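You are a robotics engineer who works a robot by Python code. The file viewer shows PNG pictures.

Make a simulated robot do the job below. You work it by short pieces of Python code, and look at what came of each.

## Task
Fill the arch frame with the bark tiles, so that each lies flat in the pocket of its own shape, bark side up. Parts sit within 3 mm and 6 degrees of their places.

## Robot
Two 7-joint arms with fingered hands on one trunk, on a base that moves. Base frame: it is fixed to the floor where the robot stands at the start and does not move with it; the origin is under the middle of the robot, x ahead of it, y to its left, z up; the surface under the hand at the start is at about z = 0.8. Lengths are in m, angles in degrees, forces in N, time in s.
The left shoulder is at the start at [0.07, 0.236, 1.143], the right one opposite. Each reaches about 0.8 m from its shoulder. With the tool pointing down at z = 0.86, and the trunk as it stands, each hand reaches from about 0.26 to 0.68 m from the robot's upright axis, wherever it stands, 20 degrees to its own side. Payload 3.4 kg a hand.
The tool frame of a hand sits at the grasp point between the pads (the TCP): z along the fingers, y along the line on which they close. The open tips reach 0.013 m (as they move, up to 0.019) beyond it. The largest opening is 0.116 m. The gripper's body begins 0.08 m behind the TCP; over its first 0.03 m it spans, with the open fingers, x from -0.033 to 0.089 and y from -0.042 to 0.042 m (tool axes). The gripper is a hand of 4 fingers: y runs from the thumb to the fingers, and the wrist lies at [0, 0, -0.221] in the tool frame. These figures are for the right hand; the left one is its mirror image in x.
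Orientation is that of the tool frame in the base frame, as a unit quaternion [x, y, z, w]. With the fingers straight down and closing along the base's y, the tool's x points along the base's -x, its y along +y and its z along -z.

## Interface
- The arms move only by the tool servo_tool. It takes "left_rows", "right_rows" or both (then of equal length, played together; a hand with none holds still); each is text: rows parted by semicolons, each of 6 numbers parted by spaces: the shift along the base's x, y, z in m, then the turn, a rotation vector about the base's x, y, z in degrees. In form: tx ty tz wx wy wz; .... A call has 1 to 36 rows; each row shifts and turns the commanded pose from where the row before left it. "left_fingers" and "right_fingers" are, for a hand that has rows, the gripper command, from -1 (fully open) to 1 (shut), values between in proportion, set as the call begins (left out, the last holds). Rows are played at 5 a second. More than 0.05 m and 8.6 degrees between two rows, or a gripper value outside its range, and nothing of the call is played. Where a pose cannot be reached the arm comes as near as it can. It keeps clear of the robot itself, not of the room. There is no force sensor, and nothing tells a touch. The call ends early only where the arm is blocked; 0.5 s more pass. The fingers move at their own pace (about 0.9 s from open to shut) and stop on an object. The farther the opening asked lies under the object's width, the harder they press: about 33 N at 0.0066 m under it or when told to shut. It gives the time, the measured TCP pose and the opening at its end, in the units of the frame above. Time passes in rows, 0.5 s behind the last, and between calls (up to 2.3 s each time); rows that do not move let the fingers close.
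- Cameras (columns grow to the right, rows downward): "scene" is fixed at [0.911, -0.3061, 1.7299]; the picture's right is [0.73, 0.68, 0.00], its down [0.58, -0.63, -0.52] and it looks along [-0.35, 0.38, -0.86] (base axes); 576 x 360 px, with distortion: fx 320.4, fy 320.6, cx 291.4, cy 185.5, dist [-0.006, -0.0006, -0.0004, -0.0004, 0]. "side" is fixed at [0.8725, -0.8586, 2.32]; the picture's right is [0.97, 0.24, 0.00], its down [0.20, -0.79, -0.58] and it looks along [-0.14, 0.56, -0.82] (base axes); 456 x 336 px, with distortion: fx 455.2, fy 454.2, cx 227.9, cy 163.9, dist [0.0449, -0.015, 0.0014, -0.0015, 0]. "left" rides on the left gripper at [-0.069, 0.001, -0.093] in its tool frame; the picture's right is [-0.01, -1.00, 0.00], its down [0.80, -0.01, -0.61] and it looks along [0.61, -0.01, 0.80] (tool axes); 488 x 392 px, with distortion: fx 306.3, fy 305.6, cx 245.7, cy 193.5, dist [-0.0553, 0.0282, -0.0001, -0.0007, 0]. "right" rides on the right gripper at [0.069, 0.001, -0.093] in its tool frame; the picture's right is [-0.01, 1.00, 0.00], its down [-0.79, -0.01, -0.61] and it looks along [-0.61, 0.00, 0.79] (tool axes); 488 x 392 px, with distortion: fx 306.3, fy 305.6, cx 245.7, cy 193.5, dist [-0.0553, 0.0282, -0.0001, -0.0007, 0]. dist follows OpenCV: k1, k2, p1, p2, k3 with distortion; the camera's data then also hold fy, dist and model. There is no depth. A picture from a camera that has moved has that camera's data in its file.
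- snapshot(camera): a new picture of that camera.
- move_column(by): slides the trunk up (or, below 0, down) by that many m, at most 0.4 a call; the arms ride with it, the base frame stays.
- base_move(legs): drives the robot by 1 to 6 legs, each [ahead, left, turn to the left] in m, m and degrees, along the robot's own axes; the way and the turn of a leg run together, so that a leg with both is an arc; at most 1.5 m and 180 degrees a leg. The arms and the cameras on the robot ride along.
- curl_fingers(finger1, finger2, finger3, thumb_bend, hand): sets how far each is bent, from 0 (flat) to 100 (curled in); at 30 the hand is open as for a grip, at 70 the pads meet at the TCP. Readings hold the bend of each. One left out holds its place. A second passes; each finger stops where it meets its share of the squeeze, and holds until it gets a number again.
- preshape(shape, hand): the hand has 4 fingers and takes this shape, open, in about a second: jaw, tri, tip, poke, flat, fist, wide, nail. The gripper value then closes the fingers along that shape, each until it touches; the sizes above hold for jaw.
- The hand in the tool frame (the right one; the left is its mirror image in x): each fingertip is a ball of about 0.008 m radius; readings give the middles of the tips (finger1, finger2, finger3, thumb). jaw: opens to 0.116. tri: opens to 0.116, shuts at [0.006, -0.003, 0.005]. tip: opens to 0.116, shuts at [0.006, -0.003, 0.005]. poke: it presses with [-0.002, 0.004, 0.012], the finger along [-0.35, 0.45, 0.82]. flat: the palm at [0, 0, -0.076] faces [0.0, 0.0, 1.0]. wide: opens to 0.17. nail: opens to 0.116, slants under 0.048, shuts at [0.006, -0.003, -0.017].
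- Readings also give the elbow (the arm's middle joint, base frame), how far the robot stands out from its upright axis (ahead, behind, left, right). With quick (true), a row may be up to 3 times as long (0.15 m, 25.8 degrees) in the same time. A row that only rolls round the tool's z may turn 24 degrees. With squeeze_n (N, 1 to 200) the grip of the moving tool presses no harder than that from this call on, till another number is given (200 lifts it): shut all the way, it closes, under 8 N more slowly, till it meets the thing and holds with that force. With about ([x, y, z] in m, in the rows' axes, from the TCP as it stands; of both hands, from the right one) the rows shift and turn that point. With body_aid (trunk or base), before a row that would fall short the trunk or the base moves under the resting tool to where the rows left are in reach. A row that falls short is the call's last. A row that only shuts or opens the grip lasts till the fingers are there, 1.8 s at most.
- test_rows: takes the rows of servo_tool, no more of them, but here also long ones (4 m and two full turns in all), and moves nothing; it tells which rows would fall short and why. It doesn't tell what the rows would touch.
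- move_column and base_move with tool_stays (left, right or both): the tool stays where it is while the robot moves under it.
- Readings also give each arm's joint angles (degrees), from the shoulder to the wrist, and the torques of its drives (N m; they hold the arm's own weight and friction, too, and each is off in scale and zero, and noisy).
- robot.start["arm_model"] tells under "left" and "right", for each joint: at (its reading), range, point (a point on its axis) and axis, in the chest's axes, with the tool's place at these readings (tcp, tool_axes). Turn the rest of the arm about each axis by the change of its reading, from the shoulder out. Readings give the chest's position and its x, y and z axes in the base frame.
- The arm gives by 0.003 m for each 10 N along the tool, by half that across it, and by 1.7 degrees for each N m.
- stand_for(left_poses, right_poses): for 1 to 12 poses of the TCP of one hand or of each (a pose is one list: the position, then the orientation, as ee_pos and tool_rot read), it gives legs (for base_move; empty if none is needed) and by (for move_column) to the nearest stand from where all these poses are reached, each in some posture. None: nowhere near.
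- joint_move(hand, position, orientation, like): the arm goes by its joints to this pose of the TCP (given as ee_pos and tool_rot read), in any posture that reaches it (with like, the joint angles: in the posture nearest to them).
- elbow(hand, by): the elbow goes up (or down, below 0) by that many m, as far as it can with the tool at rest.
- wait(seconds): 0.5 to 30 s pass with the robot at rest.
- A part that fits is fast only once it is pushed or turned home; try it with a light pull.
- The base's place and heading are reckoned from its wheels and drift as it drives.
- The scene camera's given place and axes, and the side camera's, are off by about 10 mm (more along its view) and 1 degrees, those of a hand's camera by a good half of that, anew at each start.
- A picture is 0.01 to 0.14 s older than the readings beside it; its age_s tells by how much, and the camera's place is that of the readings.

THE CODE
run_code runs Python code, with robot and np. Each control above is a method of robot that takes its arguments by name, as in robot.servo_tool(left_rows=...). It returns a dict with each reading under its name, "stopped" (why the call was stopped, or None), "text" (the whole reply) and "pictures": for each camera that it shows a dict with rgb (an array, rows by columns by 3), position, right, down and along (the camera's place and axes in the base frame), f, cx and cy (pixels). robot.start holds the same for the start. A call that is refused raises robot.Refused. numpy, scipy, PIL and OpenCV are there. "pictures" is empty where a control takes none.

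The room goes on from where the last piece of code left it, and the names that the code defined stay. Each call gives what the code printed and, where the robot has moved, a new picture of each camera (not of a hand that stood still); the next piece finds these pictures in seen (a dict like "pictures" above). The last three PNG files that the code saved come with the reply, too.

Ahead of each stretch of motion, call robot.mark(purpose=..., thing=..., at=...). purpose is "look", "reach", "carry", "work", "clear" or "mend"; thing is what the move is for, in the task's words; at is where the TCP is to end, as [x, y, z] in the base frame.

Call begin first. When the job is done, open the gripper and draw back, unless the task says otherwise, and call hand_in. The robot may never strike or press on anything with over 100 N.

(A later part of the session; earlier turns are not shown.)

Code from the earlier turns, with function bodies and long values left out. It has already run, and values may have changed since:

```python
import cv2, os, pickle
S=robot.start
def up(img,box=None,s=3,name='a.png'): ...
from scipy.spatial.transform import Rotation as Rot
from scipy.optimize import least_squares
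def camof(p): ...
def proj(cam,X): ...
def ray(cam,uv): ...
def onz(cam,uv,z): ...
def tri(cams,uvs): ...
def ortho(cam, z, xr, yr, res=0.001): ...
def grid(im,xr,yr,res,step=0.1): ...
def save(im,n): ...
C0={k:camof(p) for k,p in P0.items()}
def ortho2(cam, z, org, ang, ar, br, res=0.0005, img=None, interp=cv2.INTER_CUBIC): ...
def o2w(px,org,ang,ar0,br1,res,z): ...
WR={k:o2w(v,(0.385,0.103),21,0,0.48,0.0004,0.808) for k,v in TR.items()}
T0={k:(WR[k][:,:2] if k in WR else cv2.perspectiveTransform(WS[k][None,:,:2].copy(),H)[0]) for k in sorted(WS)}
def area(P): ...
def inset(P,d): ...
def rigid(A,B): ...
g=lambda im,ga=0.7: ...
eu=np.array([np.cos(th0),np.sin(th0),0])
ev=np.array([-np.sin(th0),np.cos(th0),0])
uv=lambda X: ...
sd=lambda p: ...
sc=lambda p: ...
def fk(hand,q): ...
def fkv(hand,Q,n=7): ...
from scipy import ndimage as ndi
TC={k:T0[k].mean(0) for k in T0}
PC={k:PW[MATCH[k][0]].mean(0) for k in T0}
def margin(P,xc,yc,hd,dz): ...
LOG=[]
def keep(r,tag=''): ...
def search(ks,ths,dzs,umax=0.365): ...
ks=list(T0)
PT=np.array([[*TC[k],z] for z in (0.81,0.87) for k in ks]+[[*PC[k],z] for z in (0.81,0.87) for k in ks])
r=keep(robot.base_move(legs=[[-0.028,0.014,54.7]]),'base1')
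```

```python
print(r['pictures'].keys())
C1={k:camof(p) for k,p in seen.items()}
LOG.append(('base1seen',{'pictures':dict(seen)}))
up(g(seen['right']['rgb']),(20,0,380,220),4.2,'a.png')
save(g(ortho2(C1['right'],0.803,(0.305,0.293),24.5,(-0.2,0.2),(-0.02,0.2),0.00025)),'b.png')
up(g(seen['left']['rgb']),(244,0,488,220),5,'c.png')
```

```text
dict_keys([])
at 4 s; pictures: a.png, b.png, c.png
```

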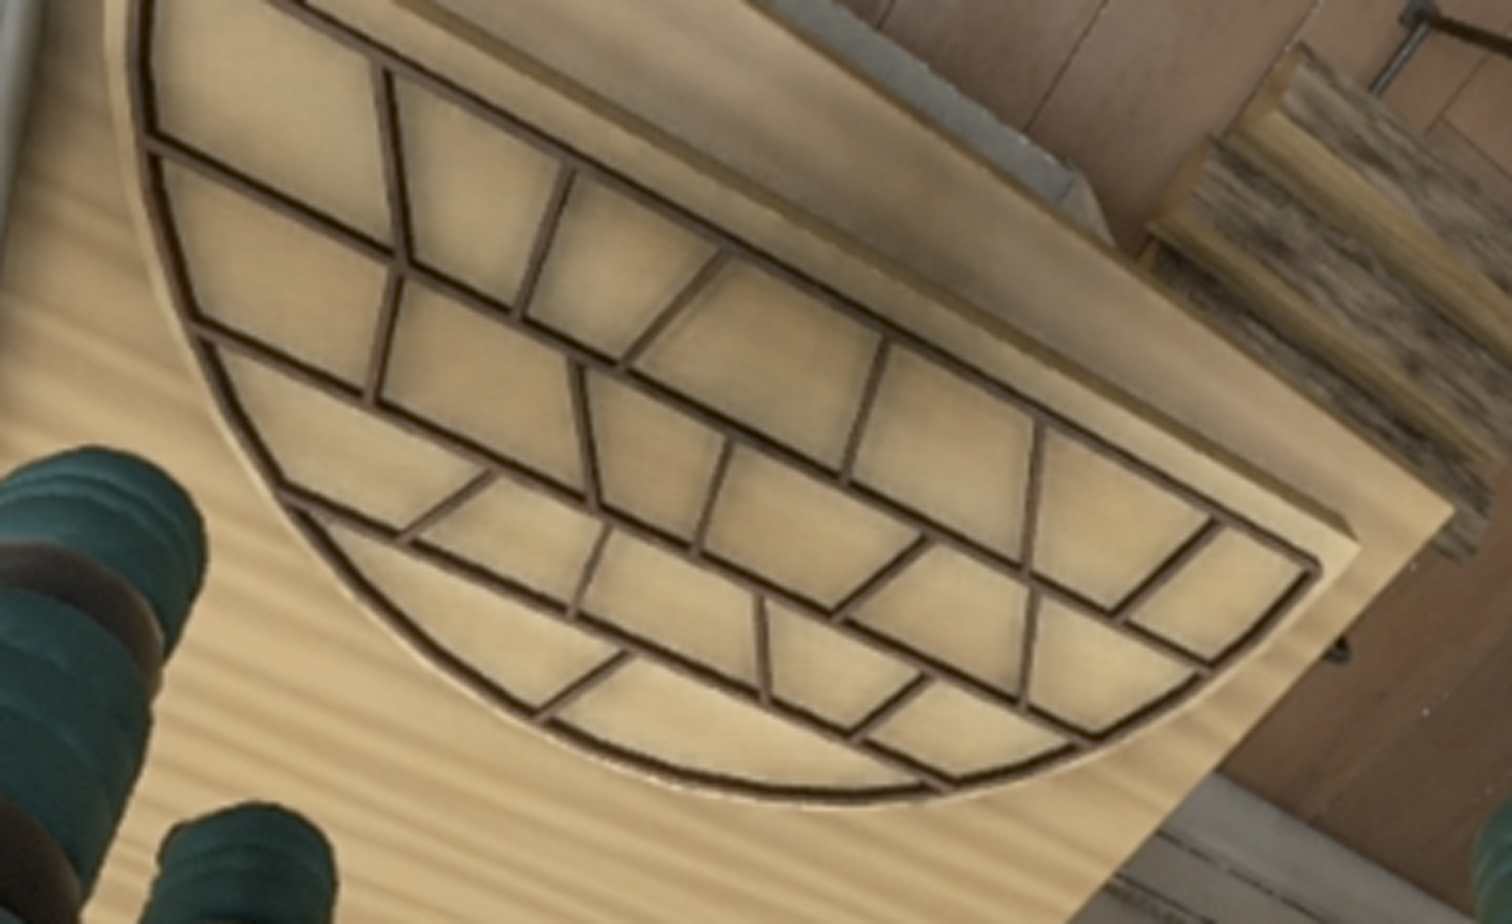

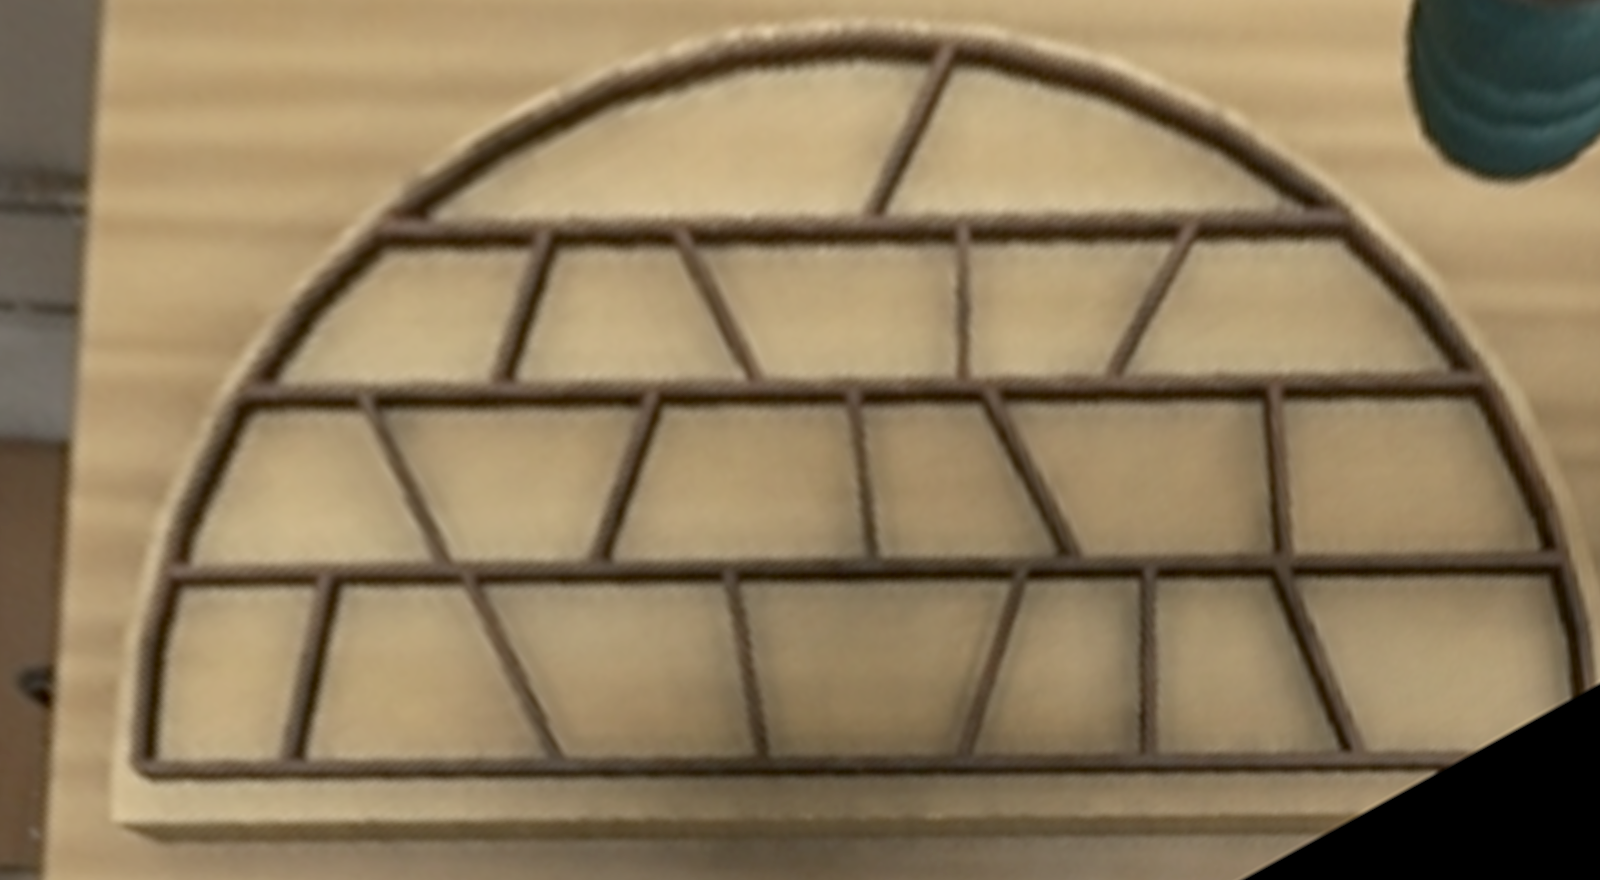

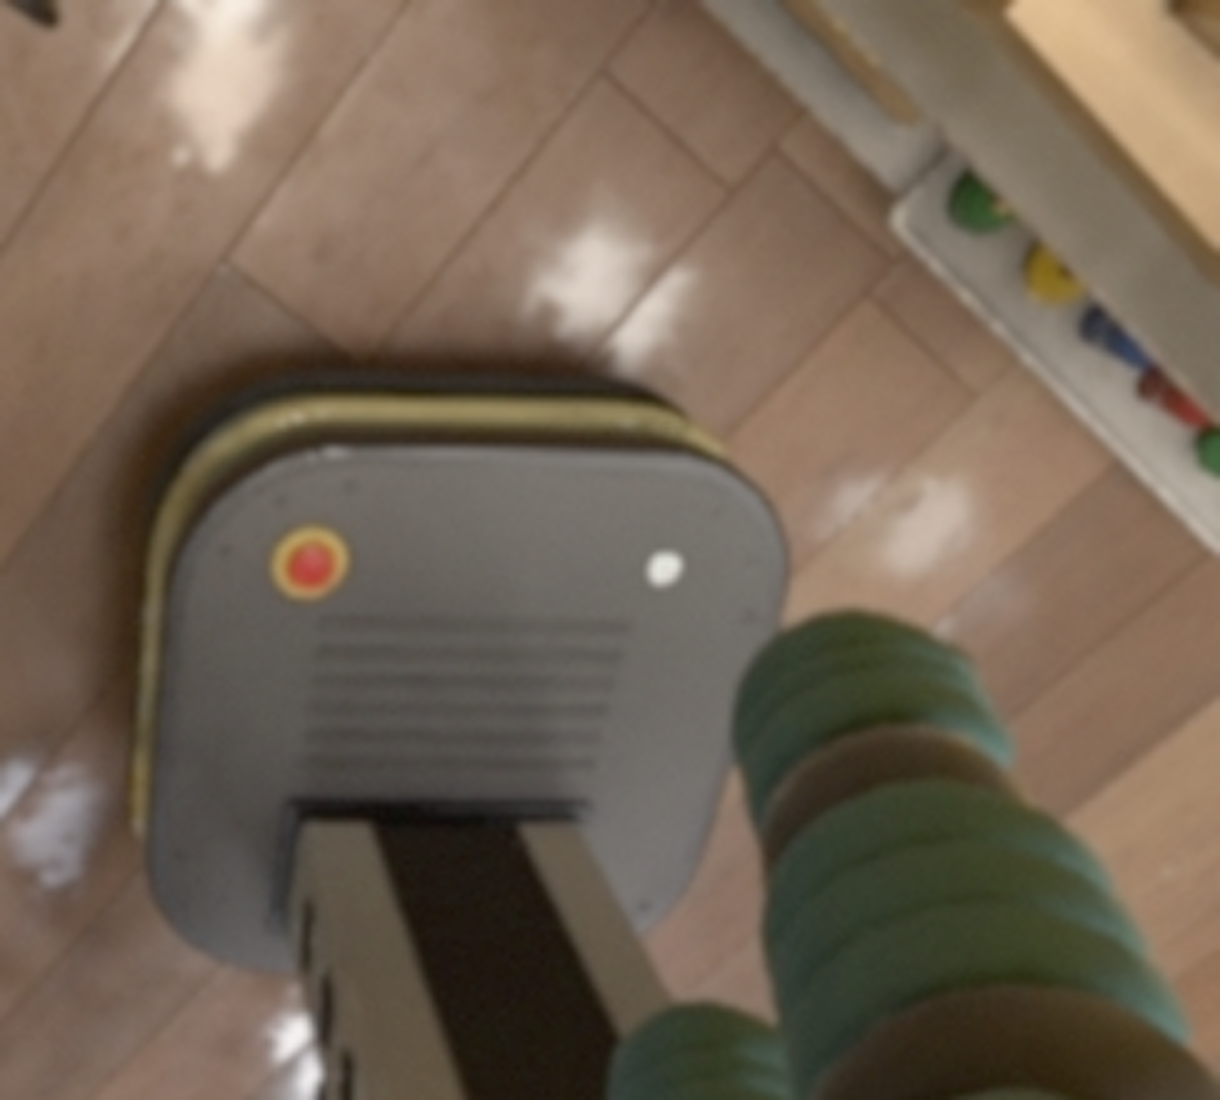

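```python
def toolT(r,h='right'):
    return Rot.from_quat(r[h+'_tool_rot']).as_matrix(),np.array(r[h+'_ee_pos'],float)
for rr,cam in ((S,C0['right']),(r,C1['right'])):
    Rt,pt=toolT(rr); print((Rt.T@(cam['c']-pt)).round(4),(cam['R']@Rt).round(4).tolist())
print(r['right_ee_pos'],r['right_tool_rot'],r['right_fingertips'])
def ballcirc(cam,X,rad,n=60):
    d=X-cam['c'];L=np.linalg.norm(d);d=d/L; a=np.cross(d,[0.3,0.5,0.8]);a/=np.linalg.norm(a);b=np.cross(d,a)
    t=np.linspace(0,2*np.pi,n); s=rad/L
    return proj(cam,cam['c']+d*np.sqrt(1-s*s)+s*(np.cos(t)[:,None]*a+np.sin(t)[:,None]*b))
def draw(im,pts,s,col=(0,255,0),closed=False,off=(0,0),th=1):
    p=((np.asarray(pts)-off+0.5)*s-0.5)
    cv2.polylines(im,[np.round(p*16).astype(np.int32)],closed,col,th,cv2.LINE_AA,4)
im=cv2.resize(g(C0['right']['rgb'],0.6),None,fx=3.2,fy=3.2,interpolation=cv2.INTER_CUBIC)
Rt,pt=toolT(S)
for f in S['right_fingertips']: draw(im,ballcirc(C0['right'],pt+Rt@np.array(f),0.008),3.2)
save(im[250:950],'a.png')
```

```text
[ 0.0699 -0.0008 -0.0924] [[-0.0095, 1.0, 0.0011], [-0.7933, -0.0069, -0.6087], [-0.6087, -0.0067, 0.7934]]
[ 0.068   0.0034 -0.0921] [[-0.0095, 1.0, 0.0019], [-0.7955, -0.0064, -0.6059], [-0.6058, -0.0072, 0.7956]]
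[0.2712, 0.2792, 1.0888] [-0.456, 0.89, -0.001, -0.001] [[0.0187, 0.0656, 0.0045], [-0.0184, 0.0658, 0.0052], [-0.0194, -0.0665, 0.0056], [0.0184, -0.0658, 0.005]]
at 4 s; pictures: a.png
```

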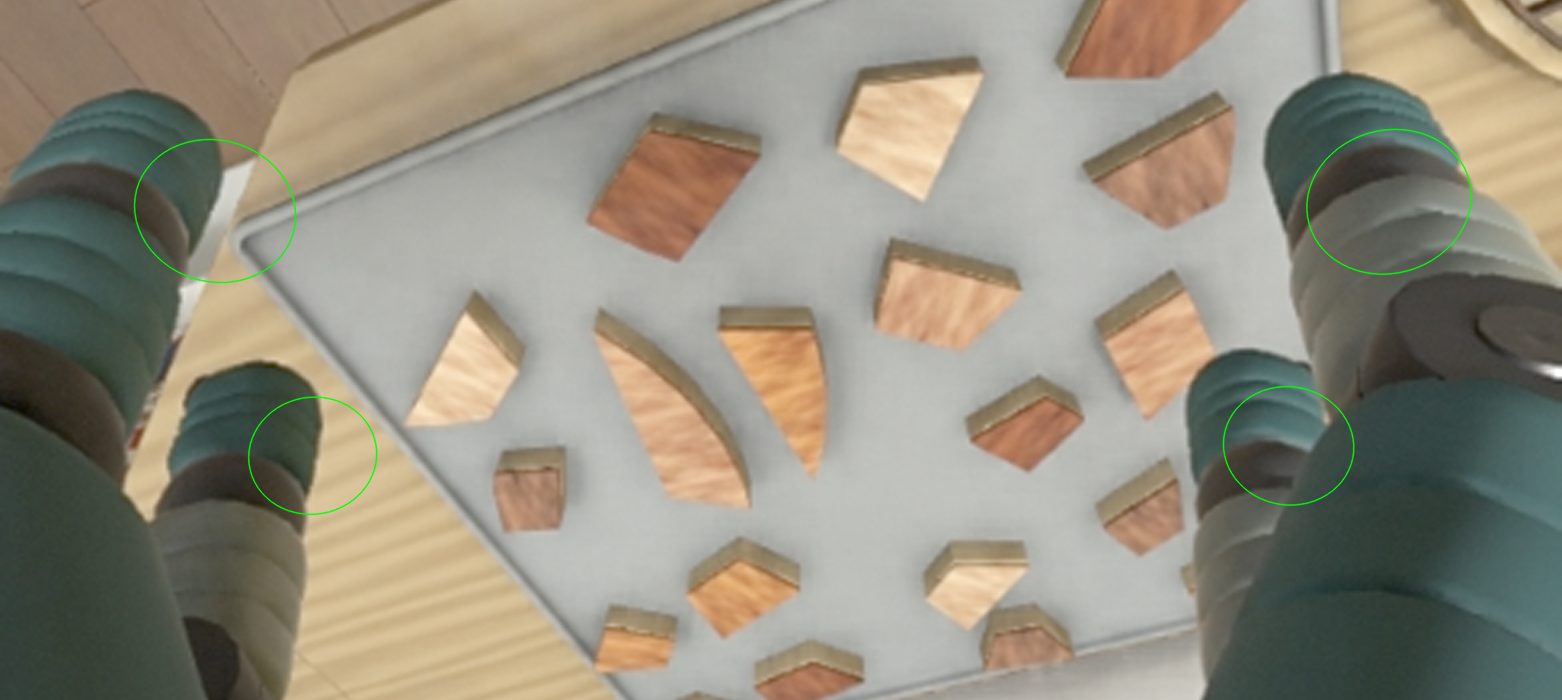

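```python
def Rdown(psi): return Rot.from_euler('z',psi,degrees=True).as_matrix()@np.diag([-1.,1,-1])
def yawof(R): return np.degrees(np.arctan2(-R[1,0],-R[0,0]))
CMD=dict(p=np.array(r['right_ee_pos'],float),psi=yawof(toolT(r)[0]))
VIEWS=[dict(tag='start',stand=0,cam=C0['right'],r=S),dict(tag='base1',stand=1,cam=C1['right'],r=r,cmd=(CMD['p'].copy(),CMD['psi']))]
STAND=1
def gv(w): return float(np.clip(1-2*w/0.116,-1,1))
def fmt(rows): return '; '.join(' '.join('%.5f'%v for v in row) for row in rows)
def ease(n,ramp=2.5):
    v=np.minimum(1,np.minimum((np.arange(n)+0.7)/ramp,(n-np.arange(n)-0.3)/ramp)); return np.r_[0,np.cumsum(v)/v.sum()]
def plan(p,psi,vmax=0.04,wmax=8.4,nmin=1,zfun=None):
    p=np.array(p,float)
    for n in range(nmin,37):
        s=ease(n); P=CMD['p']+s[:,None]*(p-CMD['p']); Y=CMD['psi']+s*(psi-CMD['psi'])
        if zfun: P[:,2]+=zfun(s)
        d=np.diff(P,axis=0); w=np.diff(Y)
        if np.linalg.norm(d,axis=1).max()<=vmax and np.abs(w).max()<=wmax: break
    return np.c_[d,np.zeros((n,2)),w]
def play(rows,tag,w=None,verbose=True,**kw):
    rows=np.array(rows,float)
    if w is not None: kw['right_fingers']=gv(w)
    r=keep(robot.servo_tool(right_rows=fmt(rows),**kw),tag)
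    CMD['p']=CMD['p']+rows[:,:3].sum(0); CMD['psi']+=rows[:,5].sum()
    pic=r['pictures'].get('right') or robot.snapshot(camera='right')['pictures']['right']
    V=dict(tag=tag,stand=STAND,cam=camof(pic),r=r,cmd=(CMD['p'].copy(),CMD['psi'])); VIEWS.append(V)
    if verbose:
        R,p=toolT(r)
        print(len(VIEWS)-1,tag,'t',r['t'],'stopped',r['stopped'],'cmd',CMD['p'].round(4),round(CMD['psi'],2),'| ee-cmd mm',((p-CMD['p'])*1e3).round(1),'rot',Rot.from_matrix(R@Rdown(CMD['psi']).T).as_rotvec(degrees=True).round(2),'w',r['right_grip_width'],'q',r['right_joint angles'])
    return V
rows=plan([0.605,0.095,0.93],33.5)
print(len(rows),robot.test_rows(right_rows=fmt(rows))['text'])
robot.mark(purpose='reach',thing='bark tile for the third pocket of the bottom row',at=[0.61,0.096,0.81])
V=play(rows,'T3 high',w=0.062)
print(V['r']['text'])
up(g(V['cam']['rgb']),None,3,'a.png')
```

```text
13 every row is in reach
right fingertips at the last pose, as now bent (base frame): [[0.552, 0.139, 0.926], [0.583, 0.16, 0.926], [0.656, 0.05, 0.926], [0.625, 0.029, 0.926]]
2 T3 high t 7.9 stopped None cmd [0.605 0.095 0.93 ] 33.5 | ee-cmd mm [-0.9 -1.4  1. ] rot [-0.29  0.15 -0.15] w 0.0615 q [86.9, 80.3, -85.0, 93.7, 89.6, -92.0, -55.8]
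t: 7.9
left_ee_pos: [-0.0196, 0.5813, 1.1289]
left_tool_rot: [-0.456, 0.89, 0.001, -0.002]
left_grip_width: 0.1162
left_shape: jaw
left_bend: [30.0, 30.0, 30.0, 30.0]
left_fingertips: [[-0.0192, 0.0661, 0.0058], [0.0194, 0.0661, 0.0051], [0.0192, -0.0666, 0.0048], [-0.0195, -0.0663, 0.0047]]
left_joint angles: [114.2, 56.8, -86.0, 84.8, -78.0, 115.1, -58.8]
left_joint torques: [10.91, -3.2, 5.71, -0.6, 0.01, -0.03, -0.06]
left_elbow: [-0.2628, 0.4456, 1.2181]
right_ee_pos: [0.6041, 0.0936, 0.931]
right_tool_rot: [-0.287, 0.958, -0.002, -0.002]
right_grip_width: 0.0615
right_shape: tip
right_bend: [49.0, 49.0, 49.0, 49.0]
right_fingertips: [[0.0184, 0.0396, 0.0047], [-0.0189, 0.0385, 0.0046], [-0.0191, -0.0393, 0.0057], [0.0189, -0.0393, 0.0049]]
right_joint angles: [86.9, 80.3, -85.0, 93.7, 89.6, -92.0, -55.8]
right_joint torques: [10.06, 0.87, 10.24, -1.49, -0.1, -0.01, 0.02]
right_elbow: [0.4622, -0.1777, 1.1424]
right joints allow a turn about the tool's z of: [220.0, -110.0]
trunk travel left (down, up): [-0.65, 0.29]
robot x, y, heading: [-0.0319, 0.0003, 54.3]
stands out: [0.574, 0.263, 0.512, 0.557]
chest position: [-0.0297, 0.0017, 1.145]
chest axes: [[0.5847, 0.8112, -0.0025], [-0.8112, 0.5847, 0.0004], [0.0018, 0.0018, 1.0]]
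at 8 s; pictures: scene, right, side, a.png
```

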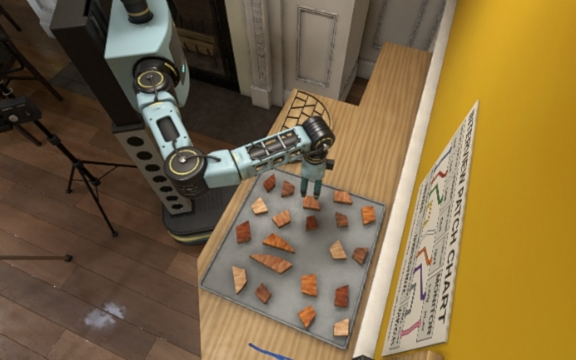

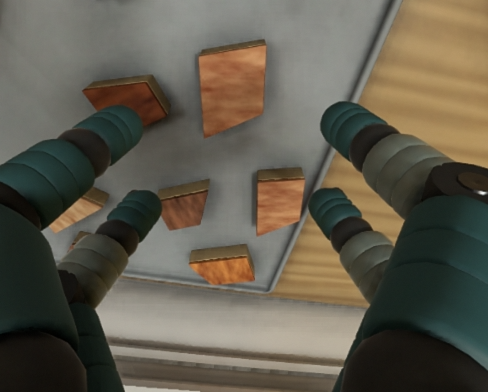

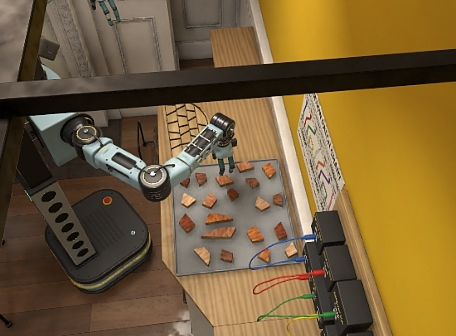

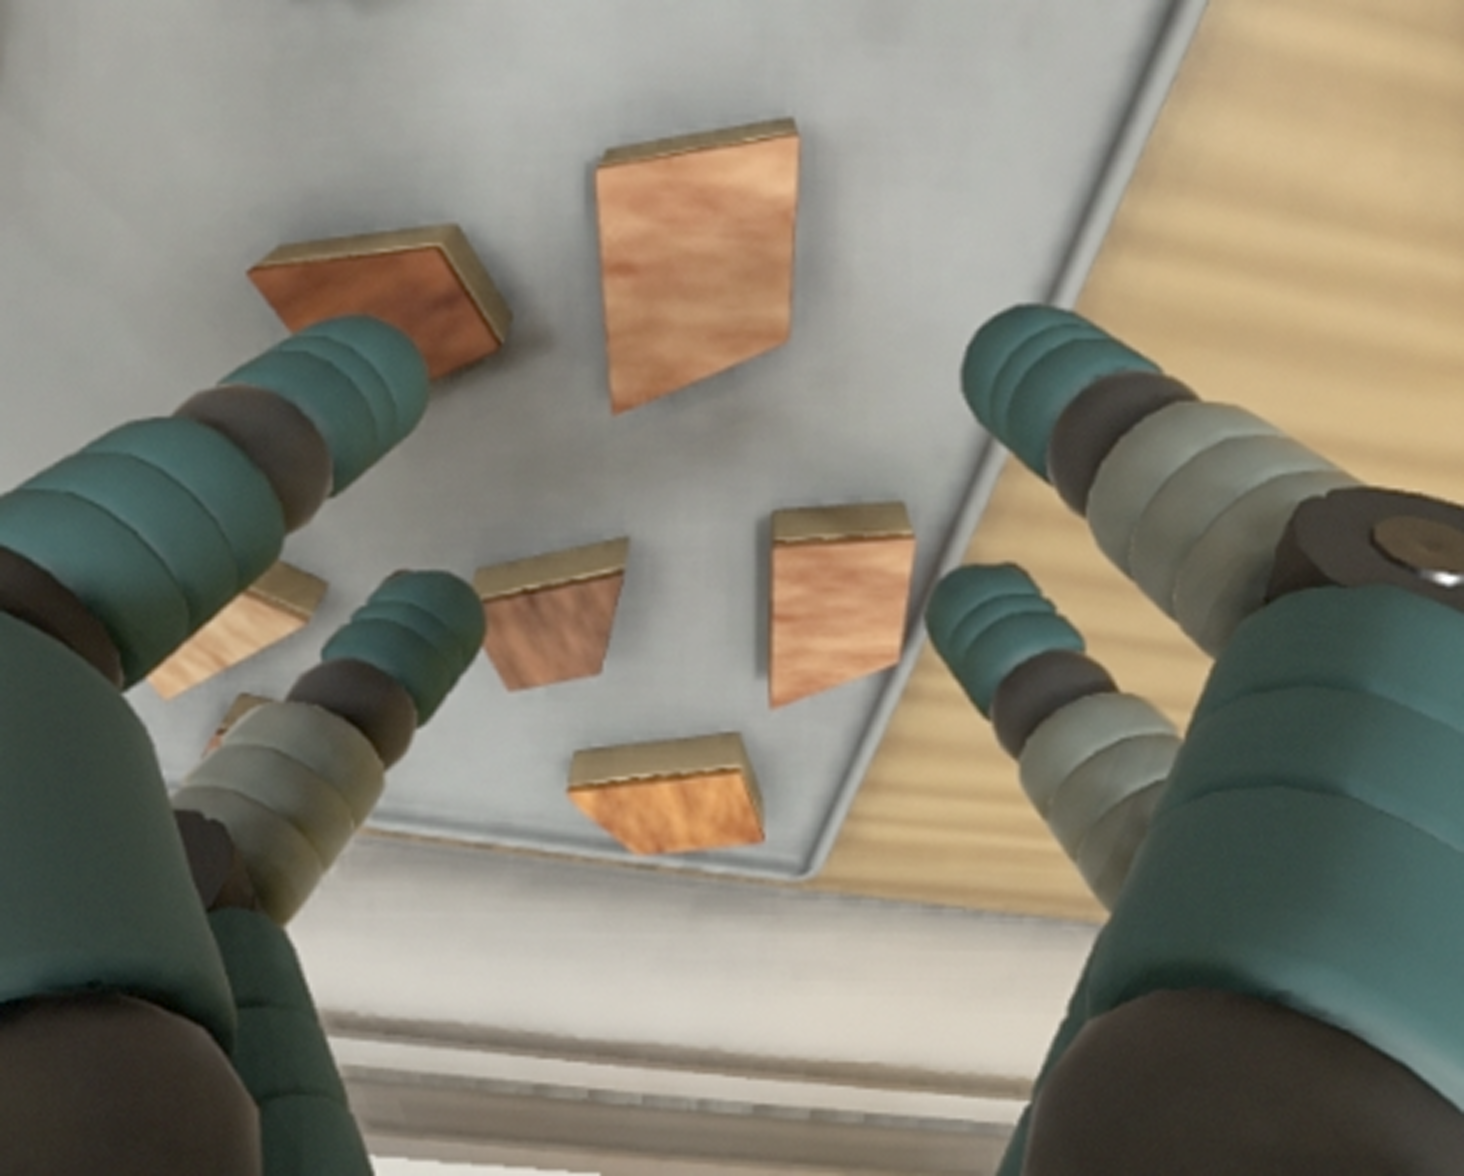

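```python
for V in VIEWS:
    Rt,pt=toolT(V['r']); print((Rt.T@(V['cam']['c']-pt)).round(4),(V['cam']['R']@Rt).round(4).tolist())
Rm0=np.array([[-0.0095,1.0,0.0015],[-0.7944,-0.0066,-0.6073],[-0.6073,-0.007,0.7945]]);U,_,Vt=np.linalg.svd(Rm0);Rm0=U@Vt
cm0=np.array([0.069,0.001,-0.093])
K0,D0=C0['right']['K'],C0['right']['d']
def mount(m):  # camera in the tool frame
    return dict(R=Rot.from_rotvec(m[3:6]).as_matrix()@Rm0,c=cm0+m[:3],K=K0,d=D0)
def samp(img,uv):
    uv=np.asarray(uv,float); sh=uv.shape[:-1]; u=uv.reshape(-1,2)
    if img.ndim==2: return ndi.map_coordinates(img,[u[:,1],u[:,0]],order=1,mode='nearest').reshape(sh)
    return np.stack([ndi.map_coordinates(img[...,c],[u[:,1],u[:,0]],order=1,mode='nearest') for c in range(img.shape[2])],-1).reshape(*sh,-1)
def tealness(rgb):
    f=rgb.astype(float)+4; return ((f[...,1]+f[...,2])/2-f[...,0])/f.mean(2)
def tip_pts(rgb,cam,X,rad=0.008,span=75,sr=7):
    c=proj(cam,X); back=proj(cam,X+np.array([0,np.sign(X[1])*0.004,-0.02])); a0=np.arctan2(*(c-back)[::-1])
    circ=ballcirc(cam,X,rad,180); ang=np.arctan2(*(circ-c).T[::-1]); sel=np.abs((ang-a0+np.pi)%(2*np.pi)-np.pi)<np.radians(span)
    out=[]; f=rgb.astype(float)
    for p in circ[sel][::3]:
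        n=(p-c)/np.linalg.norm(p-c); t=np.arange(-sr,sr+.01,0.25); pr=samp(f,p+t[:,None]*n)
        gq=ndi.gaussian_filter1d(pr,2,axis=0,order=1); m=gq[:,0]
        i=np.argmax(m)
        if 0<i<len(t)-1 and m[i]>2: out.append(p+t[i]*n)
    return np.array(out).reshape(-1,2)
def tipsX(w): y=w/2+0.008; return np.array([[0.019,y,0.005],[-0.019,y,0.005],[-0.019,-y,0.005],[0.019,-y,0.005]])
m=np.array([-0.004,0.006,0.002,0,0,0]); rad=0.008
for it in range(4):
    cam=mount(m); FO=[]
    for V,w in ((VIEWS[0],0.116),(VIEWS[1],0.116),(VIEWS[2],0.062)):
        for X in tipsX(w):
            P=tip_pts(V['cam']['rgb'],cam,X,rad,sr=9 if it<2 else 4)
            if len(P): FO.append((X,ray(dict(cam,R=np.eye(3)),P),P,V))
    def fres(m,rad):
        cam=mount(m); o=[]
        for X,d,_,_ in FO:
            Y=cam['R']@(X-cam['c']);L=np.linalg.norm(Y); o.append((np.arccos(np.clip(d@Y/L,-1,1))-np.arcsin(rad/L))*306)
        return np.concatenate(o)
    s=least_squares(lambda x:np.r_[fres(x[:6],x[6]),x[3:6]/0.01*3],np.r_[m,rad],loss='soft_l1',x_scale=1e-3); m=s.x[:6];rad=s.x[6]
    print((m[:3]*1e3).round(2),np.degrees(m[3:]).round(2),rad,np.std(fres(m,rad)))
MF=m.copy()
ims=[]
for V,w in ((VIEWS[0],0.116),(VIEWS[2],0.062)):
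    im=cv2.resize(g(V['cam']['rgb'],0.6),None,fx=3.2,fy=3.2,interpolation=cv2.INTER_CUBIC)
    for X in tipsX(w): draw(im,ballcirc(mount(m),X,rad),3.2)
    for X,d,P,VV in FO:
        if VV is V:
            for p in P: cv2.circle(im,tuple(np.round((p+.5)*3.2-.5).astype(int)),1,(255,0,0),-1)
    ims.append(im[280:800])
save(np.vstack(ims),'a.png')
```

```text
[ 0.0699 -0.0008 -0.0924] [[-0.0095, 1.0, 0.0011], [-0.7933, -0.0069, -0.6087], [-0.6087, -0.0067, 0.7934]]
[ 0.068   0.0034 -0.0921] [[-0.0095, 1.0, 0.0019], [-0.7955, -0.0064, -0.6059], [-0.6058, -0.0072, 0.7956]]
[ 0.0688  0.0016 -0.0925] [[-0.0101, 0.9999, -0.0027], [-0.7943, -0.0096, -0.6074], [-0.6074, -0.004, 0.7944]]
[-1.82  4.6   1.68] [ 1.67 -0.13 -0.25] 0.008264518834098442 1.823923506528188
[-1.85  4.42  1.24] [ 1.65 -0.19 -0.29] 0.008083009283949902 1.6633715876881905
[-2.26  4.4   0.78] [ 1.43 -0.16 -0.35] 0.00792874661173724 0.6341244345754362
[-2.33  4.42  0.64] [ 1.39 -0.15 -0.34] 0.007889561541713204 0.6196858591860253
at 8 s; pictures: a.png
```

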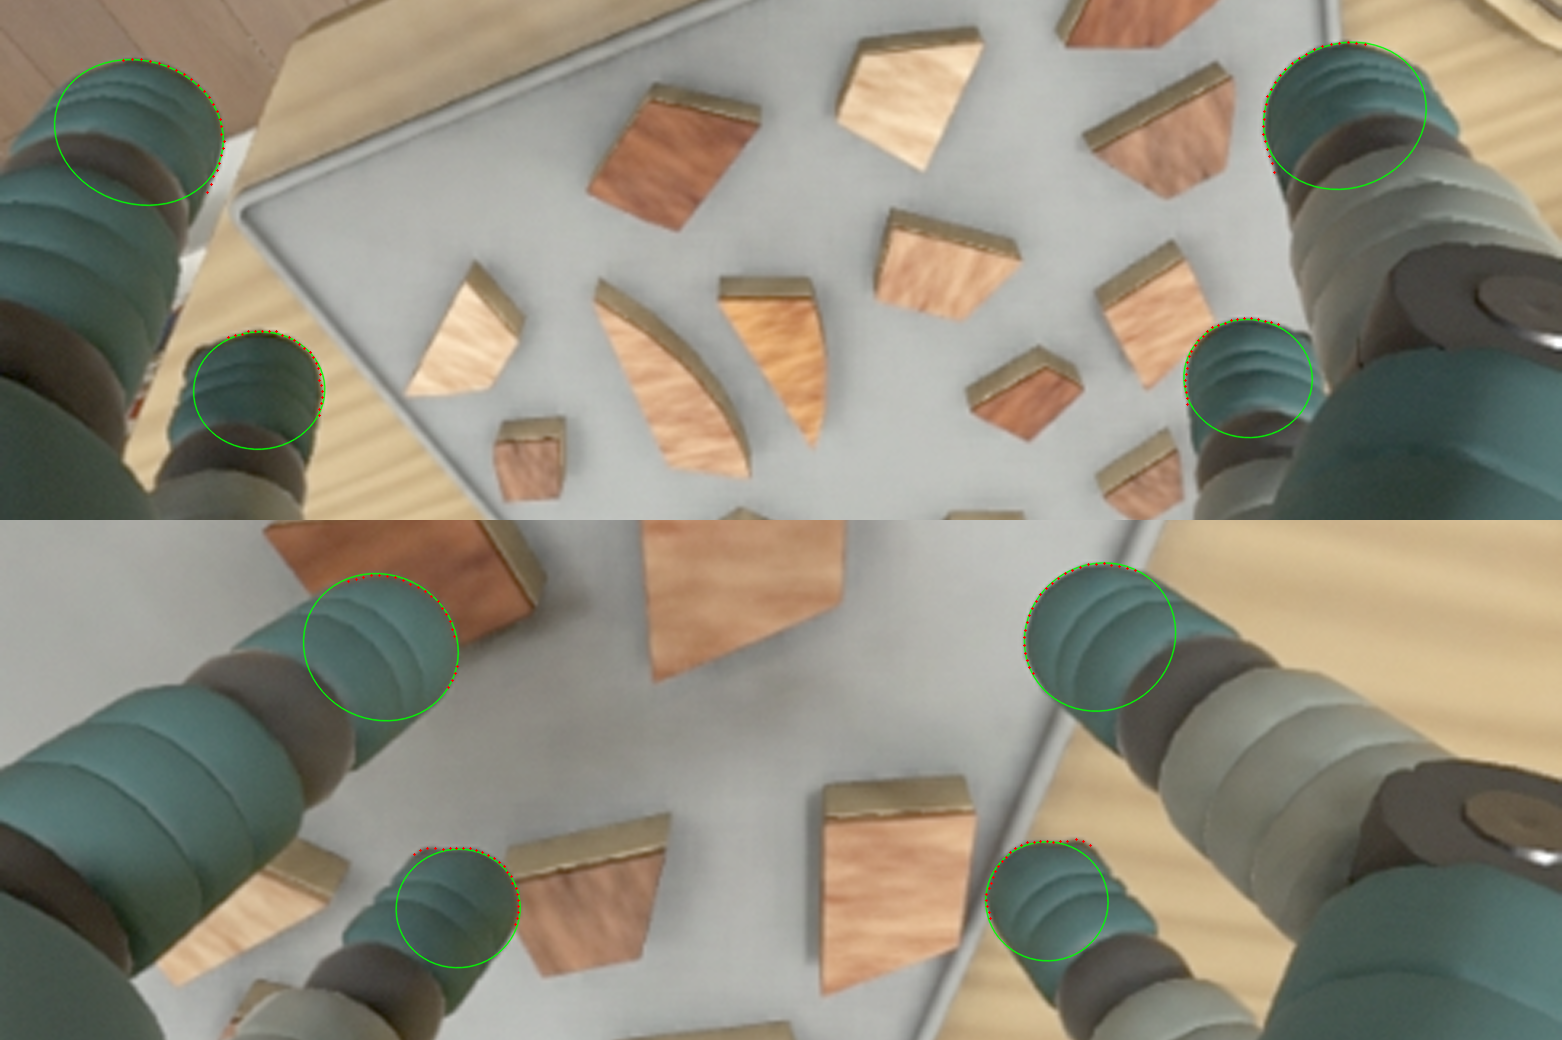

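```python
src=r'''
import copy
from scipy.sparse import lil_matrix
def R2(a):
    c,s=np.cos(a),np.sin(a); return np.array([[c,-s],[s,c]])
def toolpose(V):
    # tool pose that the picture's own camera data imply
    Rt=V['cam']['R'].T@Rm0; return Rt,V['cam']['c']-Rt@cm0
def vtool(X,i):
    V=VIEWS[i]; Rt,pt=toolpose(V); d=X.get('v%d'%i,np.zeros(6))
    Rt=Rot.from_rotvec(d[3:]).as_matrix()@Rt; pt=pt+d[:3]
    s=X.get('s%d'%V['stand'])
    if s is not None:
        Rs=Rot.from_rotvec(s[3:]).as_matrix(); Rt=Rs@Rt; pt=Rs@(pt-SO)+SO+s[:3]
    return Rt,pt
SO=np.array([0.5,0.1,0.8])
def vcam(X,i):
    Rt,pt=vtool(X,i); m=mount(X['m'])
    return dict(R=m['R']@Rt.T,c=pt+Rt@m['c'],K=K0,d=D0,rgb=VIEWS[i]['cam']['rgb'])
# ---- frame: local x to the right along the base line, y up the arch
NB={'A':7,'B':6,'C':5,'D':2}
def f2w(X,P,z=None):
    f=X['fp']; P=np.asarray(P,float); a=f[2]-np.pi/2
    xy=P[...,:2]@R2(a).T+f[:2]
    zz=(P[...,2] if z is None else np.full(P.shape[:-1],z))+f[3]
    return np.concatenate([xy,zz[...,None]],-1)
def w2f(X,P):
    f=X['fp']; P=np.asarray(P,float); return (P[...,:2]-f[:2])@R2(f[2]-np.pi/2)
def ribs(X):
    R,cy,y1,y2,y3=X['fg']; ys=[0,y1,y2,y3,R+cy]; out=[]
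    hx=lambda y:np.sqrt(max(R*R-(y-cy)**2,1e-8))
    for j in range(4): out.append(((-hx(ys[j]),ys[j]),(hx(ys[j]),ys[j])))
    for j,nm in enumerate('ABCD'):
        for xb,xt in X['d'+nm].reshape(-1,2): out.append(((xb,ys[j]),(xt,ys[j+1])))
    for j in range(NARC):
        a,b=np.pi*j/NARC,np.pi*(j+1)/NARC
        out.append(((R*np.cos(a),cy+R*np.sin(a)),(R*np.cos(b),cy+R*np.sin(b))))
    return np.array(out)
NARC=24
def frame_edges(X):
    # for each rib and side: top edge, bottom edge; outward normal
    rb=ribs(X); w,h=X['fr']; t=rb[:,1]-rb[:,0]; t/=np.linalg.norm(t,axis=1,keepdims=True); n=np.c_[-t[:,1],t[:,0]]
    E=np.zeros((len(rb),2,2,2,3))
    for si,s in enumerate((1,-1)):
        for li,z in enumerate((h,0)): E[:,si,li]=f2w(X,rb+s*w/2*n[:,None],z)
    return E.reshape(-1,2,3)
ARC={}   # tile -> index of its curved edge
def tpoly(X,k):
    P=X['t%d'%k].reshape(-1,2)
    if k in ARC:
        j=ARC[k]; a,b=P[j],P[(j+1)%len(P)]; L=np.linalg.norm(b-a); ns=max(2,int(round(L/0.018)))
        t=(b-a)/L; n=np.array([t[1],-t[0]]); Ra=0.1745
        s=(np.arange(1,ns)/ns-0.5)*L; sag=np.sqrt(Ra**2-s*s)-np.sqrt(Ra**2-L*L/4)
        P=np.vstack([P[:j+1],(a+b)/2+s[:,None]*t+sag[:,None]*n,P[j+1:]])
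    return P
def centroid(P):
    Q=np.roll(P,-1,0); c=P[:,0]*Q[:,1]-P[:,1]*Q[:,0]; return ((P+Q)*c[:,None]).sum(0)/(3*c.sum())
def tprism(X,k,pose=None):
    # pose: shift (3) and rotvec (3) about the tile's centre, from its place on the tray
    P=tpoly(X,k); zb,th=X['tz']; top=np.c_[P,np.full(len(P),zb+th)]; bot=np.c_[P,np.full(len(P),zb)]
    if pose is not None:
        d=X[pose] if isinstance(pose,str) else pose; c=np.r_[centroid(P),zb+th/2]; R=Rot.from_rotvec(d[3:]).as_matrix()
        top=(top-c)@R.T+c+d[:3]; bot=(bot-c)@R.T+c+d[:3]
    return top,bot
def tile_edges(X,k,pose=None):
    top,bot=tprism(X,k,pose)
    return np.concatenate([np.stack([top,np.roll(top,-1,0)],1),np.stack([bot,np.roll(bot,-1,0)],1)])
def prism_planes(top,bot):
    up=top[0]-bot[0]; up=up/np.linalg.norm(up); e=np.roll(top,-1,0)-top; n=np.cross(e,up); n/=np.linalg.norm(n,axis=1,keepdims=True)
    N=np.vstack([n,up,-up]); return N,np.r_[(n*top).sum(1),up@top[0],-up@bot[0]]
def hit_prism(c,Pt,top,bot,mg):
    N,d=prism_planes(top,bot); d=d+mg; D=Pt-c; den=D@N.T; num=d-N@c
    with np.errstate(divide='ignore',invalid='ignore'): t=num/den
    t0=np.where(den<0,t,-np.inf).max(1); t1=np.where(den>0,t,np.inf).min(1)
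    return (t0<t1)&(t0<1)&(t1>0)
def finger_mask(X,i,grow=0.0012):
    V=VIEWS[i]; key=('fm',grow)
    if key in V: return V[key]
    cam=mount(X['m']); M=np.zeros((392,488),np.uint8)
    for f in V['r']['right_fingertips']:
        sx,sy=np.sign(f[0]),np.sign(f[1]); y=abs(f[1])
        ch=np.array([[y,0.005,0.0083],[y+0.003,-0.016,0.0102],[0.75*y+0.02,-0.043,0.0125],[0.032,-0.08,0.015]])
        for a,b in zip(ch[:-1],ch[1:]):
            for s in np.linspace(0,1,8):
                q=a+(b-a)*s; Xc=np.array([sx*0.019,sy*q[0],q[1]])
                if (cam['R']@(Xc-cam['c']))[2]<0.025: continue
                cv2.fillPoly(M,[np.round(ballcirc(cam,Xc,q[2]+grow,24)).astype(np.int32)],1)
    V[key]=M>0; return V[key]
def find_edge(img,p,n,sr,mode):
    t=np.arange(-sr-2,sr+2.01,0.25); tg=np.c_[-n[:,1],n[:,0]]
    pr=sum(samp(img,p[:,None]+t[None,:,None]*n[:,None]+o*tg[:,None]) for o in (-1,0,1))/3
    gq=ndi.gaussian_filter1d(pr,2.5,axis=1,order=1)*4
    if mode=='rib': m=gq.mean(2)
    elif mode=='tray':
        ci=pr[:,t<-sr*0.7-0.5].mean(1); co=pr[:,t>sr*0.7+0.5].mean(1); u=co-ci; u/=np.linalg.norm(u,axis=1,keepdims=True)+1e-6
        m=np.maximum((gq*u[:,None]).sum(2),0)*0.6+np.maximum(gq[...,2]-gq[...,0],0)*0.8
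    else: m=np.linalg.norm(gq,axis=2)/1.7
    mw=m*np.exp(-0.5*(t/(sr*0.9))**2); mw[:,np.abs(t)>sr]=-1
    j=mw.argmax(1); r=np.arange(len(p))
    for _ in range(3):
        j=np.clip(j+np.argmax(np.c_[m[r,j-1],m[r,j],m[r,j+1]],1)-1,1,len(t)-2)
    a,b,c=m[r,j-1],m[r,j],m[r,j+1]; den=a-2*b+c
    off=t[j]+0.25*np.clip(np.where(den<-1e-9,0.5*(a-c)/np.minimum(den,-1e-9),0),-1,1)
    return p+off[:,None]*n,(b>3.0)&(np.abs(off)<sr),b
def lin(rgb): return rgb.astype(float)
def samples(cam,A,B,inside,step=4,endpx=2.5):
    a,b=proj(cam,A),proj(cam,B); 
    if min((cam['R']@(A-cam['c']))[2],(cam['R']@(B-cam['c']))[2])<0.02: 
        za,zb=(cam['R']@(A-cam['c']))[2],(cam['R']@(B-cam['c']))[2]
        if max(za,zb)<0.03: return None
        s=(0.025-za)/(zb-za); M=A+(B-A)*s
        if za<zb: A=M
        else: B=M
        a,b=proj(cam,A),proj(cam,B)
    L=min(np.linalg.norm(b-a),1500)
    if L<2*endpx+1: return None
    n=max(2,int(L/step)); s=np.linspace(endpx/L,1-endpx/L,n); P=A+s[:,None]*(B-A); p=proj(cam,P)
    tg=proj(cam,P+(B-A)*1e-3)-p; tg/=np.linalg.norm(tg,axis=1,keepdims=True)+1e-12; nr=np.c_[-tg[:,1],tg[:,0]]
    q=proj(cam,P+inside*2e-4)-p; nr*=-np.sign((q*nr).sum(1))[:,None]
    Y=(P-cam['c'])@cam['R'].T
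    ok=(p[:,0]>4)&(p[:,0]<483)&(p[:,1]>4)&(p[:,1]<387)&(np.hypot(Y[:,0],Y[:,1])<1.15*Y[:,2])
    return P[ok],p[ok],nr[ok]
def pixrays(p): return ray(dict(K=K0,d=D0,R=np.eye(3)),p)
def scene_prisms(X,i):
    st=VIEWS[i].get('tiles',{}); return {k:tprism(X,k,st.get(k)) for k in range(1,21)}
def meas_tile(X,i,k,sr=3,mode='tray',prs=None,inner=False,only_top=False):
    cam=vcam(X,i); prs=prs or scene_prisms(X,i); top,bot=prs[k]; n=len(top); N,d=prism_planes(top,bot); fm=finger_mask(X,i)
    ids=[];Ps=[];ps=[];ns=[];md=[]
    for j in range(n):
        facing=N[j]@(cam['c']-top[j])/np.linalg.norm(cam['c']-top[j]); todo=[]
        wpx=np.linalg.norm(proj(cam,top[j])-proj(cam,bot[j]))
        if facing<=0: todo.append((j,top,-N[j]-N[-2],0))
        else:
            if not only_top: todo.append((n+j,bot,-N[j]+N[-2],0))
            if inner and facing>0.2: todo.append((j,top,-N[j],1))
        for e,L,ins,mm in todo:
            s=samples(cam,L[j],L[(j+1)%n],ins,endpx=1 if k in ARC else 2.5)
            if s is None or not len(s[0]): continue
            ids+= [e]*len(s[0]); Ps.append(s[0]);ps.append(s[1]);ns.append(s[2]); md+=[mm]*len(s[0])
    if not ids: return None
    ids=np.array(ids);P=np.vstack(Ps);p=np.vstack(ps);nr=np.vstack(ns);md=np.array(md)
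    ok=np.ones(len(p),bool)
    for o in (-sr,0,sr):
        q=np.clip(np.round(p+o*nr).astype(int),0,[487,391]); ok&=~fm[q[:,1],q[:,0]]
    for k2,(t2,b2) in prs.items():
        if k2!=k: ok&=~hit_prism(cam['c'],P,t2,b2,0.0008)
    if ok.sum()<4: return None
    ids,p,nr,md=ids[ok],p[ok],nr[ok],md[ok]
    q,good,st=find_edge(lin(cam['rgb']),p,nr,sr,mode)
    if md.any():
        q2,g2,_=find_edge(lin(cam['rgb']),p,nr,sr,'any'); q[md==1]=q2[md==1]; good[md==1]=g2[md==1]
    if good.sum()<4: return None
    return dict(i=i,obj=('t',k,VIEWS[i].get('tiles',{}).get(k)),e=ids[good],p=q[good],d=pixrays(q[good]),w=1.0)
def seg_dist(P,S):
    a=S[:,0];b=S[:,1];ab=b-a; t=np.clip(((P[:,None]-a)*ab).sum(2)/(ab*ab).sum(1),0,1)
    return np.linalg.norm(P[:,None]-(a+t[...,None]*ab),axis=2)
def meas_frame(X,i,sr=3,maxd=0.6,prs=None,arc=True):
    cam=vcam(X,i); E=frame_edges(X).reshape(-1,2,2,2,3); rb=ribs(X); fm=finger_mask(X,i); prs=prs or scene_prisms(X,i)
    ids=[];Ps=[];ps=[];ns=[];rr=[]
    for j in range(len(E) if arc else 20):
        for si in (0,1):
            nrm=E[j,si,0,0]-E[j,1-si,0,0]; nrm/=np.linalg.norm(nrm)
            li=1 if nrm@(cam['c']-E[j,si,0,0])>0 else 0
            s=samples(cam,E[j,si,li,0],E[j,si,li,1],-nrm+np.array([0,0,1 if li else -1]),step=5,endpx=1)
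            if s is None or not len(s[0]): continue
            ids+=[j*4+si*2+li]*len(s[0]); rr+=[j]*len(s[0]); Ps.append(s[0]);ps.append(s[1]);ns.append(s[2])
    if not ids: return None
    ids=np.array(ids);P=np.vstack(Ps);p=np.vstack(ps);nr=np.vstack(ns);rr=np.array(rr)
    Pf=w2f(X,P); D=seg_dist(Pf,rb); D[np.arange(len(P)),rr]=1; D[np.ix_(rr>=20,np.arange(20,len(rb)))]=1
    dist=np.linalg.norm(P-cam['c'],axis=1)
    ok=(D.min(1)>0.005+dist*0.005)&(dist<maxd)&(np.hypot(Pf[:,0],Pf[:,1]-X['fg'][1])<X['fg'][0]+0.003)
    for o in (-sr,0,sr):
        q=np.clip(np.round(p+o*nr).astype(int),0,[487,391]); ok&=~fm[q[:,1],q[:,0]]
    for k2,(t2,b2) in prs.items(): ok&=~hit_prism(cam['c'],P,t2,b2,0.002)
    if ok.sum()<4: return None
    ids,p,nr=ids[ok],p[ok],nr[ok]
    q,good,st=find_edge(lin(cam['rgb']),p,nr,sr,'rib')
    return dict(i=i,obj=('f',),e=ids[good],p=q[good],d=pixrays(q[good]),w=1.0)
def obs_edges(X,o): return frame_edges(X) if o['obj'][0]=='f' else tile_edges(X,o['obj'][1],o['obj'][2])
def obs_res(X,o,cam=None,E=None):
    cam=cam or vcam(X,o['i']); E=obs_edges(X,o) if E is None else E
    Y=(E-cam['c'])@cam['R'].T; n=np.cross(Y[:,0],Y[:,1]); n/=np.linalg.norm(n[:,:2],axis=1,keepdims=True)
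    return 306*(n[o['e']]*o['d']).sum(1)/o['d'][:,2]
def obs_keys(o):
    ks=['m','v%d'%o['i'],'s%d'%VIEWS[o['i']]['stand']]
    if o['obj'][0]=='f': return ks+['fp','fg','fr','dA','dB','dC','dD']
    return ks+['t%d'%o['obj'][1],'tz']+([o['obj'][2]] if isinstance(o['obj'][2],str) else [])
def solve(X,obs,free,priors=(),extra=None,iters=6,sig=1.0,fs=0.5):
    # free: {key: mask or None}; priors: (key, mean, sigma); extra: (keys, fun)
    obs=[o for o in obs if o is not None and len(o['e'])]
    idx={};n=0
    for k,mk in free.items():
        js=np.arange(len(X[k])) if mk is None else np.array(mk); idx[k]=(js,np.arange(n,n+len(js))); n+=len(js)
    for it in range(iters):
        Hh=np.eye(n)*1e-3; b=np.zeros(n)
        def add(fun,keys,robust,w=1.0):
            r0=fun(); cols=[];J=[]
            for k in keys:
                if k not in idx: continue
                for j,c in zip(*idx[k]):
                    v=X[k][j]; X[k][j]=v+1e-6; J.append((fun()-r0)/1e-6); X[k][j]=v; cols.append(c)
            if not cols: return
            J=np.array(J).T; W=w/(1+(r0/(fs*(3 if it==0 else 2)))**2)/sig**2 if robust else np.ones(len(r0))*w
            Hh[np.ix_(cols,cols)]+=J.T@(J*W[:,None]); b[cols]+=J.T@(W*r0)
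        for o in obs:
            ks=obs_keys(o); cam=vcam(X,o['i']); E=obs_edges(X,o)
            r0=obs_res(X,o,cam,E); cols=[];J=[]
            for q,k in enumerate(ks):
                if k not in idx: continue
                for j,c in zip(*idx[k]):
                    v=X[k][j]; X[k][j]=v+1e-6
                    J.append(((obs_res(X,o,None,E) if q<3 else obs_res(X,o,cam,None))-r0)/1e-6); X[k][j]=v; cols.append(c)
            if not cols: continue
            J=np.array(J).T; sc=fs*2*(max(1,np.median(np.abs(r0))/fs) if it<2 else 1); W=o['w']/(1+(r0/sc)**2)/sig**2
            Hh[np.ix_(cols,cols)]+=J.T@(J*W[:,None]); b[cols]+=J.T@(W*r0)
        for k,mu,sg in priors:
            if k in idx:
                js,cs=idx[k]; sg=np.broadcast_to(sg,X[k].shape); mu=np.broadcast_to(mu,X[k].shape)
                Hh[cs,cs]+=1/sg[js]**2; b[cs]+=(X[k][js]-mu[js])/sg[js]**2
        for e in (extra or []): add(e[1],e[0],e[2],e[3] if len(e)>3 else 1.0)
        dx=-np.linalg.solve(Hh,b)
        for k,(js,cs) in idx.items(): X[k][js]+=dx[cs]
        if np.abs(dx).max()<2e-6: break
    sd=np.sqrt(np.diag(np.linalg.inv(Hh)))
    return {k:sd[cs] for k,(js,cs) in idx.items()}
def overlay(X,i,obs=(),box=None,s=3,tiles=None,frame=True,ga=0.75):
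    cam=vcam(X,i); box=box or (0,0,488,392); off=np.array(box[:2])
    im=cv2.resize(g(cam['rgb'],ga)[box[1]:box[3],box[0]:box[2]],None,fx=s,fy=s,interpolation=cv2.INTER_CUBIC)
    def seg(A,B,col):
        P=A+np.linspace(0,1,12)[:,None]*(B-A); Y=(P-cam['c'])@cam['R'].T; ok=(Y[:,2]>0.02)&(np.hypot(Y[:,0],Y[:,1])<1.3*Y[:,2])
        if ok.sum()>1: draw(im,proj(cam,P[ok]),s,col,off=off)
    if frame:
        for e in frame_edges(X).reshape(-1,2,2,2,3)[:,:,0].reshape(-1,2,3): seg(e[0],e[1],(0,200,255))
    for k,(top,bot) in scene_prisms(X,i).items():
        if tiles is not None and k not in tiles: continue
        N,_=prism_planes(top,bot); n=len(top)
        for j in range(n):
            seg(top[j],top[(j+1)%n],(0,255,0))
            if N[j]@(cam['c']-top[j])>0: seg(bot[j],bot[(j+1)%n],(255,255,0))
    for o in obs:
        if o is not None and o['i']==i:
            for p in o['p']: cv2.circle(im,tuple(np.round((p-off+.5)*s-.5).astype(int)),1,(255,0,255),-1)
    return im
'''
exec(src)
X={'m':MF.copy(),'tz':np.array([0.793,0.015]),'s0':np.zeros(6)}
for i in range(3): X['v%d'%i]=np.zeros(6)
# corner picks for a first solution
PIX0={k:proj(C0['right'],WR[k]) for k in WR}
u3=lambda L:np.array(L,float)/3-1/3
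PIX2={3:u3([(597,168),(614,414),(789,342),(799,137)]),9:u3([(480,603),(510,690),(602,672),(626,570)]),8:u3([(248,272),(440,248),(502,345)])}
for z in (0.795,0.80,0.805,0.81,0.815):
    a=onz(vcam(X,0),PIX0[3],z)[:,:2];b=onz(vcam(X,2),PIX2[3],z)[:,:2]; a9=onz(vcam(X,0),PIX0[9],z)[:,:2];b9=onz(vcam(X,2),PIX2[9],z)[:,:2]
    print(z,(a.mean(0)-b.mean(0)).round(4),(a9.mean(0)-b9.mean(0)).round(4),np.linalg.norm(a-np.roll(a,1,0),axis=1).round(4),np.linalg.norm(b-np.roll(b,1,0),axis=1).round(4))
```

```text
0.795 [0.0184 0.0116] [0.0143 0.0115] [0.0468 0.0506 0.062  0.0455] [0.0477 0.0651 0.0523 0.0507]
0.8 [0.0161 0.0101] [0.0133 0.0101] [0.0462 0.05   0.0612 0.0449] [0.0467 0.0636 0.0512 0.0496]
0.805 [0.0139 0.0085] [0.0123 0.0087] [0.0456 0.0493 0.0603 0.0443] [0.0456 0.0622 0.05   0.0484]
0.81 [0.0116 0.0069] [0.0112 0.0073] [0.045  0.0487 0.0595 0.0437] [0.0446 0.0608 0.0489 0.0473]
0.815 [0.0094 0.0053] [0.0102 0.0059] [0.0444 0.048  0.0587 0.0431] [0.0436 0.0594 0.0477 0.0462]
at 8 s; pictures: none, as the robot has not moved
```

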